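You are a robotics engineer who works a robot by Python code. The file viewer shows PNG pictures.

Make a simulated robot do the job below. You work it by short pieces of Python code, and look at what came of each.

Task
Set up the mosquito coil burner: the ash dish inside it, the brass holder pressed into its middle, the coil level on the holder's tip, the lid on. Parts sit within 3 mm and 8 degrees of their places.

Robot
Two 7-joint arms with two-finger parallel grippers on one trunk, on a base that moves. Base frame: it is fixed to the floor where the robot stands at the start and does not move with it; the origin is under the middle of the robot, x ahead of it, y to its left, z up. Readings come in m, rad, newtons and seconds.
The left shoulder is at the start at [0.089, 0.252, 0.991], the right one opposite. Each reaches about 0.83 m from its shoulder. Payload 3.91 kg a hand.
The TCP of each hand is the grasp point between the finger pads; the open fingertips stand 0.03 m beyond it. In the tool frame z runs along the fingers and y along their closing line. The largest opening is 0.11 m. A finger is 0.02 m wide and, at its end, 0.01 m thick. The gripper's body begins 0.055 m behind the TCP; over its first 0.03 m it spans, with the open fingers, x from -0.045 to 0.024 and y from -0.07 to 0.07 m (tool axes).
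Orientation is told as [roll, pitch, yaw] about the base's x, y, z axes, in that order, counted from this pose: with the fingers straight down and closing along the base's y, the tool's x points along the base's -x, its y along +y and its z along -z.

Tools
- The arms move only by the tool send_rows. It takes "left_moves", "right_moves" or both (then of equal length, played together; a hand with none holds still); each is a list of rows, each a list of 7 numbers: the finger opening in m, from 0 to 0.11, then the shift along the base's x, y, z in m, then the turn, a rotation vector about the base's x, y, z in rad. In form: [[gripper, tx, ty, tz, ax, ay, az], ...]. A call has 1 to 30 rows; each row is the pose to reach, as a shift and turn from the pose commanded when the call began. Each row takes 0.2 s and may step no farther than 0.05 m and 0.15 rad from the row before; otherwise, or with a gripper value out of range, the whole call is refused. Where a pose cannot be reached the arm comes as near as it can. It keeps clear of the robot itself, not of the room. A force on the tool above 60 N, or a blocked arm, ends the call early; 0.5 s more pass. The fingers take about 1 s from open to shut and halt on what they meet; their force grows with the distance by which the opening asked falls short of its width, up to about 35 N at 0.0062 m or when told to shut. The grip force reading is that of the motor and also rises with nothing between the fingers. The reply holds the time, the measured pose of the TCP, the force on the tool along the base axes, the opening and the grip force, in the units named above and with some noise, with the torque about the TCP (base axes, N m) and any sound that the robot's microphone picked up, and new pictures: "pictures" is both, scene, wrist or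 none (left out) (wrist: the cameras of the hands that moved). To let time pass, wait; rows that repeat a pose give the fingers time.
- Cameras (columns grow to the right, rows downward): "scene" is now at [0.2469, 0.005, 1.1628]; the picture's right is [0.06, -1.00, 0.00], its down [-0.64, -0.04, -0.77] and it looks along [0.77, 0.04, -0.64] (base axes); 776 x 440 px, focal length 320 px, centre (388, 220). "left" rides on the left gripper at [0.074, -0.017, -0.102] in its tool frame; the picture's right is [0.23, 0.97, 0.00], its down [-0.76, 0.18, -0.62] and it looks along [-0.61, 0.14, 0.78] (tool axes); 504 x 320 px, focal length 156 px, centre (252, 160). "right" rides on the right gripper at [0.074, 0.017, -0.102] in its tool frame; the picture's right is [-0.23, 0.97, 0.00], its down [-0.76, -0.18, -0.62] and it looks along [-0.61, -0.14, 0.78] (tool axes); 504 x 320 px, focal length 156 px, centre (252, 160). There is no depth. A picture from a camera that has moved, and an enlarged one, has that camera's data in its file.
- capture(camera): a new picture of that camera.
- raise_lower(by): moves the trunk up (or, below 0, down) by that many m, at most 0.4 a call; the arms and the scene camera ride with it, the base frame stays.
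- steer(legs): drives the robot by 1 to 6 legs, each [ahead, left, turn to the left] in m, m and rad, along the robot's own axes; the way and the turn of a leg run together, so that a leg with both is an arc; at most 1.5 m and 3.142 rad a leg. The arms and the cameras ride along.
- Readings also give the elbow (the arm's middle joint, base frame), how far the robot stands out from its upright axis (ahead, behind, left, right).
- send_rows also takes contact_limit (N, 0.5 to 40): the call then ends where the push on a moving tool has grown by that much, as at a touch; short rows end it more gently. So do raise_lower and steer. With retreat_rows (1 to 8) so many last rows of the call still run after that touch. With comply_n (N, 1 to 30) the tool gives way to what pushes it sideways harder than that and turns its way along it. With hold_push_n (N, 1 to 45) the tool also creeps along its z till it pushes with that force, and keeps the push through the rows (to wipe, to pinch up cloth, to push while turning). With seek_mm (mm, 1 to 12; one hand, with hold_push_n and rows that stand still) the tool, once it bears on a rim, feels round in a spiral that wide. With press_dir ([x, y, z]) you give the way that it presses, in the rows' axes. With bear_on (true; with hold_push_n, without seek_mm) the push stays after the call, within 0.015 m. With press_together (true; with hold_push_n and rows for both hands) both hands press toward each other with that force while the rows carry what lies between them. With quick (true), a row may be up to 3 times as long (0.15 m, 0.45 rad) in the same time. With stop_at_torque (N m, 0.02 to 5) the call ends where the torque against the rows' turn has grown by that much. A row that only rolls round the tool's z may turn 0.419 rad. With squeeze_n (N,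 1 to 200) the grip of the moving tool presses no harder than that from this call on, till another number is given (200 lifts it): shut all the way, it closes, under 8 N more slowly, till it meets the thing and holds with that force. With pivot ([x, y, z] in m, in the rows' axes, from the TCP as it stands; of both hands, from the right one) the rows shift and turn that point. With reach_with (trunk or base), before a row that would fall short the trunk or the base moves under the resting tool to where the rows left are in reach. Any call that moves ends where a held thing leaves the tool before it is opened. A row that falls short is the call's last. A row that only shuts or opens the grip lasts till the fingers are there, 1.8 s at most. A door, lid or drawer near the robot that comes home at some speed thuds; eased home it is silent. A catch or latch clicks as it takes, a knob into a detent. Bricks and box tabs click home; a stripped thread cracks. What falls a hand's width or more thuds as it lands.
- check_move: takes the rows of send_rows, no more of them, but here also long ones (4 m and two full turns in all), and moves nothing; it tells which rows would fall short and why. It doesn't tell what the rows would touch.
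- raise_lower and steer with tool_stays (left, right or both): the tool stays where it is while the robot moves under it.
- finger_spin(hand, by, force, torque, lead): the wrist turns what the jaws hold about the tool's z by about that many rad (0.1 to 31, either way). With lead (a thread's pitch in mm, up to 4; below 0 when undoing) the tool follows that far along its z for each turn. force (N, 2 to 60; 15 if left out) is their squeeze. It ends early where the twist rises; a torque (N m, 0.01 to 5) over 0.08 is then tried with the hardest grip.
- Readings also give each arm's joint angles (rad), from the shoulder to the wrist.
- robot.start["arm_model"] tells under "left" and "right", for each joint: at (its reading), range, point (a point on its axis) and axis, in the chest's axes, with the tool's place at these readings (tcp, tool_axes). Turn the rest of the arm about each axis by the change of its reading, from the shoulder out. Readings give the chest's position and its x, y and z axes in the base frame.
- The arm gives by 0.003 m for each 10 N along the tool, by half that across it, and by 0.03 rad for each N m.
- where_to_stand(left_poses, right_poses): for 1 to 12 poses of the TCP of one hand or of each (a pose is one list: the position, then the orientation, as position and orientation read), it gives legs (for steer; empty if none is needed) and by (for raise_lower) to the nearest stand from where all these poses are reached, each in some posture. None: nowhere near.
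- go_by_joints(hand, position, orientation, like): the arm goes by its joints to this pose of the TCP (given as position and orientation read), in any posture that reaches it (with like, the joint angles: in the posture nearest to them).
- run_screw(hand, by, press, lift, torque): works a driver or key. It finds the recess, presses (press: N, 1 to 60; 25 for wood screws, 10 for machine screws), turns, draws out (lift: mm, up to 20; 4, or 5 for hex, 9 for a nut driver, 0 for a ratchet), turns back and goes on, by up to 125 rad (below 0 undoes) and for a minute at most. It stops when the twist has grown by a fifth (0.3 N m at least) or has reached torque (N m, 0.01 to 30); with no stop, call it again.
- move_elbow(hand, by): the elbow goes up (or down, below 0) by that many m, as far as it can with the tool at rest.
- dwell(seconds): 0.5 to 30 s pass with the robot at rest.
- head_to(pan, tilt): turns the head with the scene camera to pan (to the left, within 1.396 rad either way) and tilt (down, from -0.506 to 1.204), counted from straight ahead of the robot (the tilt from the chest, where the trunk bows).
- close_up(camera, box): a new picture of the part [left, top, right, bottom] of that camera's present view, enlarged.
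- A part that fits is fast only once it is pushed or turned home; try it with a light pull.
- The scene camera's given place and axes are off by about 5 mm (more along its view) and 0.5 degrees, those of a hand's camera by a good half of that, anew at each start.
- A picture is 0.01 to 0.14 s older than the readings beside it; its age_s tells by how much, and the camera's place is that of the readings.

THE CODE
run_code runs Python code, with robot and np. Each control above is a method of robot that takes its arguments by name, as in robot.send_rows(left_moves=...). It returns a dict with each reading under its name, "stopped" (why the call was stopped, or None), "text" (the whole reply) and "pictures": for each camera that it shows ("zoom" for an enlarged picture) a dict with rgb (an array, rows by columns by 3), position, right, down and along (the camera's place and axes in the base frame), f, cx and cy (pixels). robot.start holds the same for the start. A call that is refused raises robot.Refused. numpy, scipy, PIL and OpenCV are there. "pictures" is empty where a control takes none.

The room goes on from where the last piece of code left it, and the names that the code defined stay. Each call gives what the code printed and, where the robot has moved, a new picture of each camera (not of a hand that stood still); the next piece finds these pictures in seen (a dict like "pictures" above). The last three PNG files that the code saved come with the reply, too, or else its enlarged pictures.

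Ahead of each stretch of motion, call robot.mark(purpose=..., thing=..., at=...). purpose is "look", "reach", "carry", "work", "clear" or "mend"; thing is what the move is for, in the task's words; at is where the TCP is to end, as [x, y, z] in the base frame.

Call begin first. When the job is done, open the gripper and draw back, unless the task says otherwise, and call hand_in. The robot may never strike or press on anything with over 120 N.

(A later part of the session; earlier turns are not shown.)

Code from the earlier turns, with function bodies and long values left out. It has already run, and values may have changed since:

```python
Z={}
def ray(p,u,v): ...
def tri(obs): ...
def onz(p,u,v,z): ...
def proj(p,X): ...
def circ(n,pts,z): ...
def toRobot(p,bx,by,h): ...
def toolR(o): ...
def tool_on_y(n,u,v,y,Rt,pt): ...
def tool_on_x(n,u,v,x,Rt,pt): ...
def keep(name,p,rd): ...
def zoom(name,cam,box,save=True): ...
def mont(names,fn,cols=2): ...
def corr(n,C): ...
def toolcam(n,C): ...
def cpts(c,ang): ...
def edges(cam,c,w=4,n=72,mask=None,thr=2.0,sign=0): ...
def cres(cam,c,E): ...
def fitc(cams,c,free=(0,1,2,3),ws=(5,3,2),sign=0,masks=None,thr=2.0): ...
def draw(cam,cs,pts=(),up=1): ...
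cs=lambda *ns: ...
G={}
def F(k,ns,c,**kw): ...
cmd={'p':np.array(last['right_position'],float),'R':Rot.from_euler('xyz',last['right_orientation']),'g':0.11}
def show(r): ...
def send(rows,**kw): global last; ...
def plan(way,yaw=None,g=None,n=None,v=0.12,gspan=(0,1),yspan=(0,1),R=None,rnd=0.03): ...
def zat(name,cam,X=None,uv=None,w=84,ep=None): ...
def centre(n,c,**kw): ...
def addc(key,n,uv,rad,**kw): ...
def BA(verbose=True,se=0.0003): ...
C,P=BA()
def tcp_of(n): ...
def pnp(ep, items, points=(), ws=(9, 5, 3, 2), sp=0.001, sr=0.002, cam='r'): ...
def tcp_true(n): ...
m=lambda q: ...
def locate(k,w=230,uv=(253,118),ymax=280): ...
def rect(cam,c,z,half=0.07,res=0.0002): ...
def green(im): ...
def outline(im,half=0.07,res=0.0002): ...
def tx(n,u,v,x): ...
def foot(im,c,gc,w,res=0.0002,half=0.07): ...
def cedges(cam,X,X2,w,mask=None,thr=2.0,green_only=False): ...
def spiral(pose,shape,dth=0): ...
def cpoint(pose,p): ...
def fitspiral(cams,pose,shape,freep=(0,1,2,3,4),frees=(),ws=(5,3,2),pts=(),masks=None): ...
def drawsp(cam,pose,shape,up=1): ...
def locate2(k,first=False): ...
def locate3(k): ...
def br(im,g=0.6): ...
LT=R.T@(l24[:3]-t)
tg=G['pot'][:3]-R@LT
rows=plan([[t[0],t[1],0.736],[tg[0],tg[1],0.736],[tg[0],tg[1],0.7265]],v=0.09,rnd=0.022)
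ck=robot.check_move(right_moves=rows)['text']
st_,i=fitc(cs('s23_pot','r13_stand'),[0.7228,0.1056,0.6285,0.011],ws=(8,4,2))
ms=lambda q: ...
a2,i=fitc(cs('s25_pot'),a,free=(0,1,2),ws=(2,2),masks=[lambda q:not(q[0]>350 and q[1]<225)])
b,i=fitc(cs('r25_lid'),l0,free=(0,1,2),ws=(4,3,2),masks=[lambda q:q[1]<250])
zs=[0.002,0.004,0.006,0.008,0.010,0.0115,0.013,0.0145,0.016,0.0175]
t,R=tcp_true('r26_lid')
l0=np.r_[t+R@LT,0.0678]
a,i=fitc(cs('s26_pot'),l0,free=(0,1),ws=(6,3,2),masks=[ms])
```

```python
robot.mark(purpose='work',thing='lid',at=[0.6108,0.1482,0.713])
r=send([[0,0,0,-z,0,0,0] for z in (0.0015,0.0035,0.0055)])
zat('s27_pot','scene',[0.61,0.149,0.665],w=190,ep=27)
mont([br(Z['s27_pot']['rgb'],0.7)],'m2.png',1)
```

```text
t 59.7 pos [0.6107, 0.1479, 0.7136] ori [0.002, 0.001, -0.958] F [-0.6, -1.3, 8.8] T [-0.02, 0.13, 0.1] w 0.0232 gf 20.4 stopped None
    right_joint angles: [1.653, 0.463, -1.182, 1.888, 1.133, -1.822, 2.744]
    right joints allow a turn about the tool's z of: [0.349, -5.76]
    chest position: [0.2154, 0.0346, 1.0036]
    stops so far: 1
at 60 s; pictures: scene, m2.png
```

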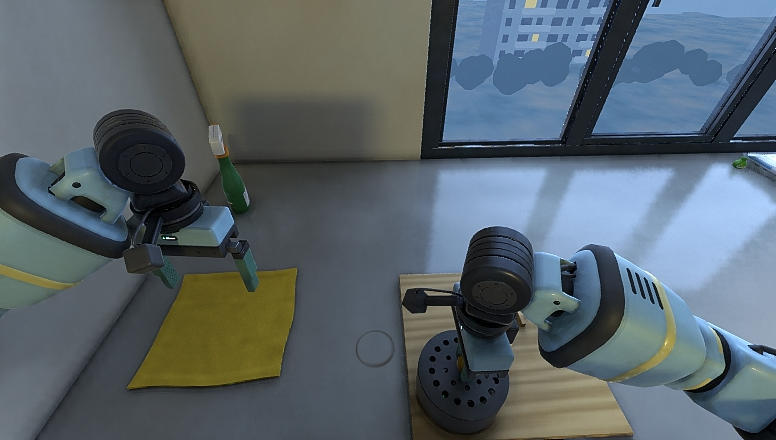

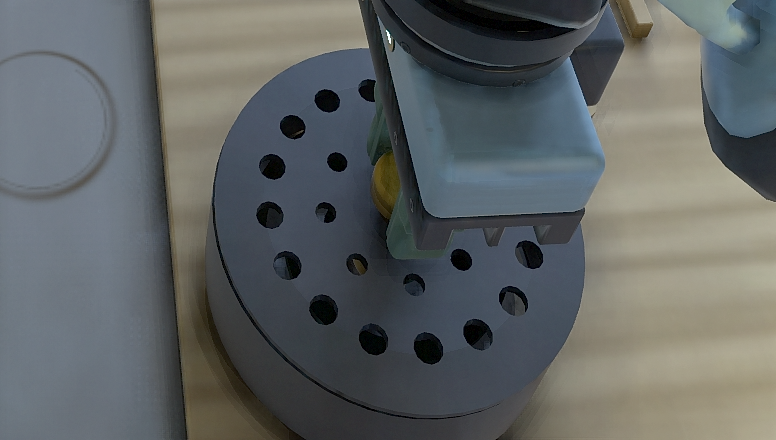

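```python
robot.mark(purpose='clear',thing='lid',at=[0.67,0.04,0.785])
r=send([[0.0,0,0,0.0038,0,0,0],[0.05,0,0,0.0038,0,0,0]],squeeze_n=200)
cmd['p']=np.array(r['right_position'],float);p0=cmd['p']
rows=plan([[p0[0],p0[1],0.765],[0.67,0.04,0.785]],g=0.08,gspan=(0.2,0.9),v=0.12,rnd=0.025)
ck=robot.check_move(right_moves=rows)['text'];print(ck)
if 'every row' in ck and r['right_gripper_width']>0.04:
    r=send(rows)
    zat('s28_pot','scene',[0.61,0.149,0.665],w=190,ep=28);zat('r28_pot','right',[0.61,0.149,0.665],w=200,ep=28)
    mont([br(Z['s28_pot']['rgb'],0.7)],'m2.png',1);mont([br(Z['r28_pot']['rgb'],0.7)],'m1.png',1)
```

```text
t 60.5 pos [0.6102, 0.1469, 0.7124] ori [0.002, 0.001, -0.958] F [0.2, -0.1, 1.0] T [-0.02, -0.01, 0.01] w 0.0504 gf 0.1 stopped None
    right_joint angles: [1.651, 0.461, -1.183, 1.887, 1.129, -1.822, 2.745]
    right joints allow a turn about the tool's z of: [0.349, -5.76]
    chest position: [0.2159, 0.0348, 1.0034]
    stops so far: 1
every row is in reach
t 62.5 pos [0.6696, 0.0388, 0.7846] ori [0.004, 0.002, -0.958] F [-0.6, -0.2, 0.0] T [0.04, 0.01, -0.03] w 0.079 gf 0.2 stopped None
    right_joint angles: [1.796, 0.829, -1.131, 2.051, 1.384, -1.806, 2.609]
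    right joints allow a turn about the tool's z of: [0.349, -5.585]
    chest position: [0.2157, 0.0347, 1.004]
    stops so far: 1
at 62 s; pictures: scene, right, m2.png, m1.png
```

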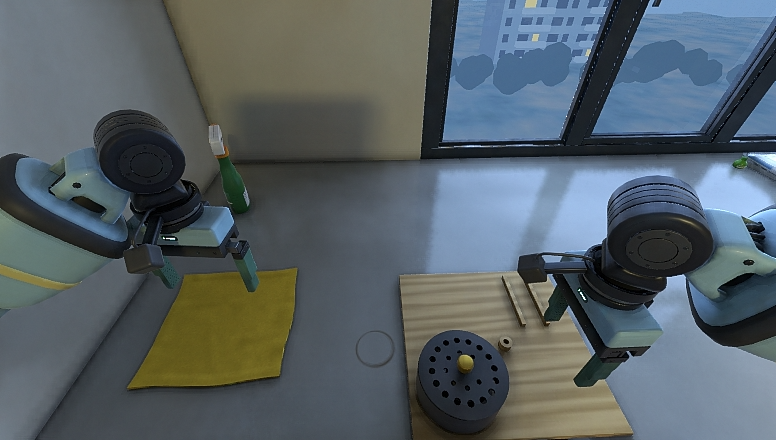

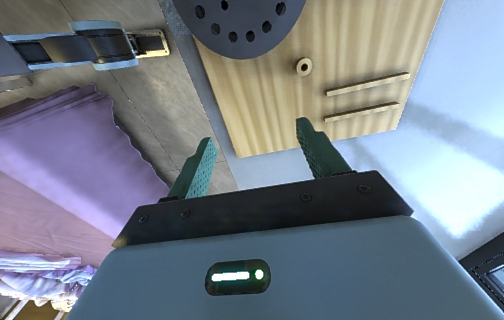

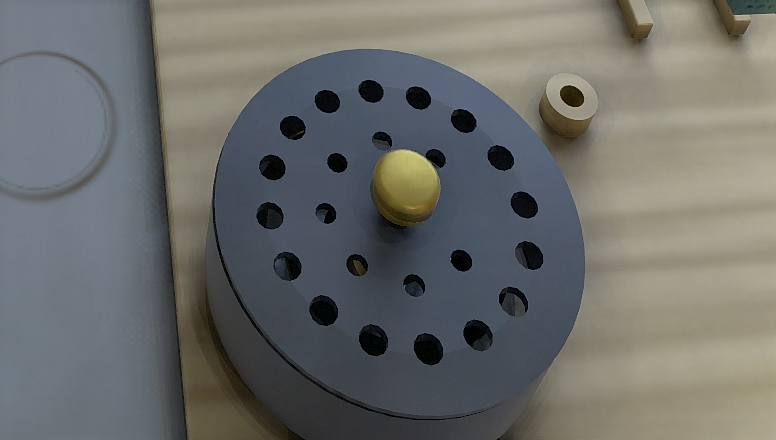

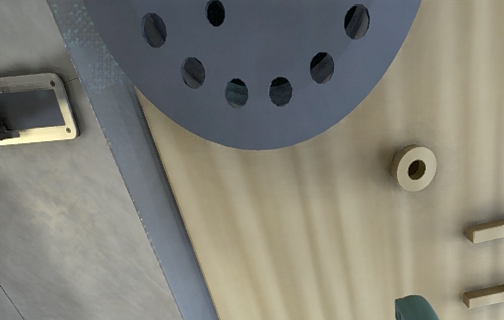

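```python
a,i=fitc(cs('s28_pot'),[0.6102,0.149,0.672,0.0678],free=(0,1,2),ws=(3,2,2),masks=[lambda q:q[1]<260 and not(q[0]<235 and q[1]>160)]);print('lid',a,i)
a2,i=fitc(cs('s28_pot'),[0.6102,0.149,0.672,0.0678],free=(0,1),ws=(3,2,2),masks=[lambda q:q[1]<260 and not(q[0]<235 and q[1]>160)]);print('lid z fixed',a2,i,'pot',G['pot_o'])
zat('s28_e','scene',uv=(440,405),w=90,ep=28)
mont([br(Z['s28_e']['rgb'],0.6),br(draw(corr('s28_pot',C),[G['pot_o'],a2]),0.7)],'m2.png',1)
```

```text
lid [0.6106 0.1486 0.6729 0.0678] [(35, 0.09)]
lid z fixed [0.6111 0.1487 0.672  0.0678] [(36, 0.23)] pot [0.6102 0.1493 0.669  0.0678]
at 62 s; pictures: m2.png
```

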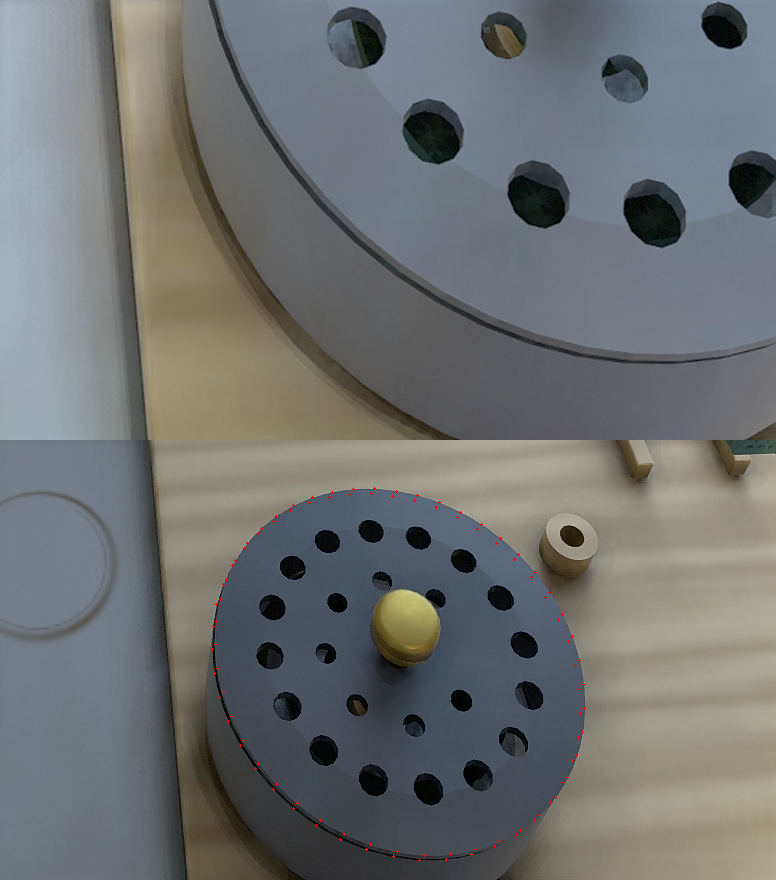

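Request:
hand_in()

```text
Handed in.
```

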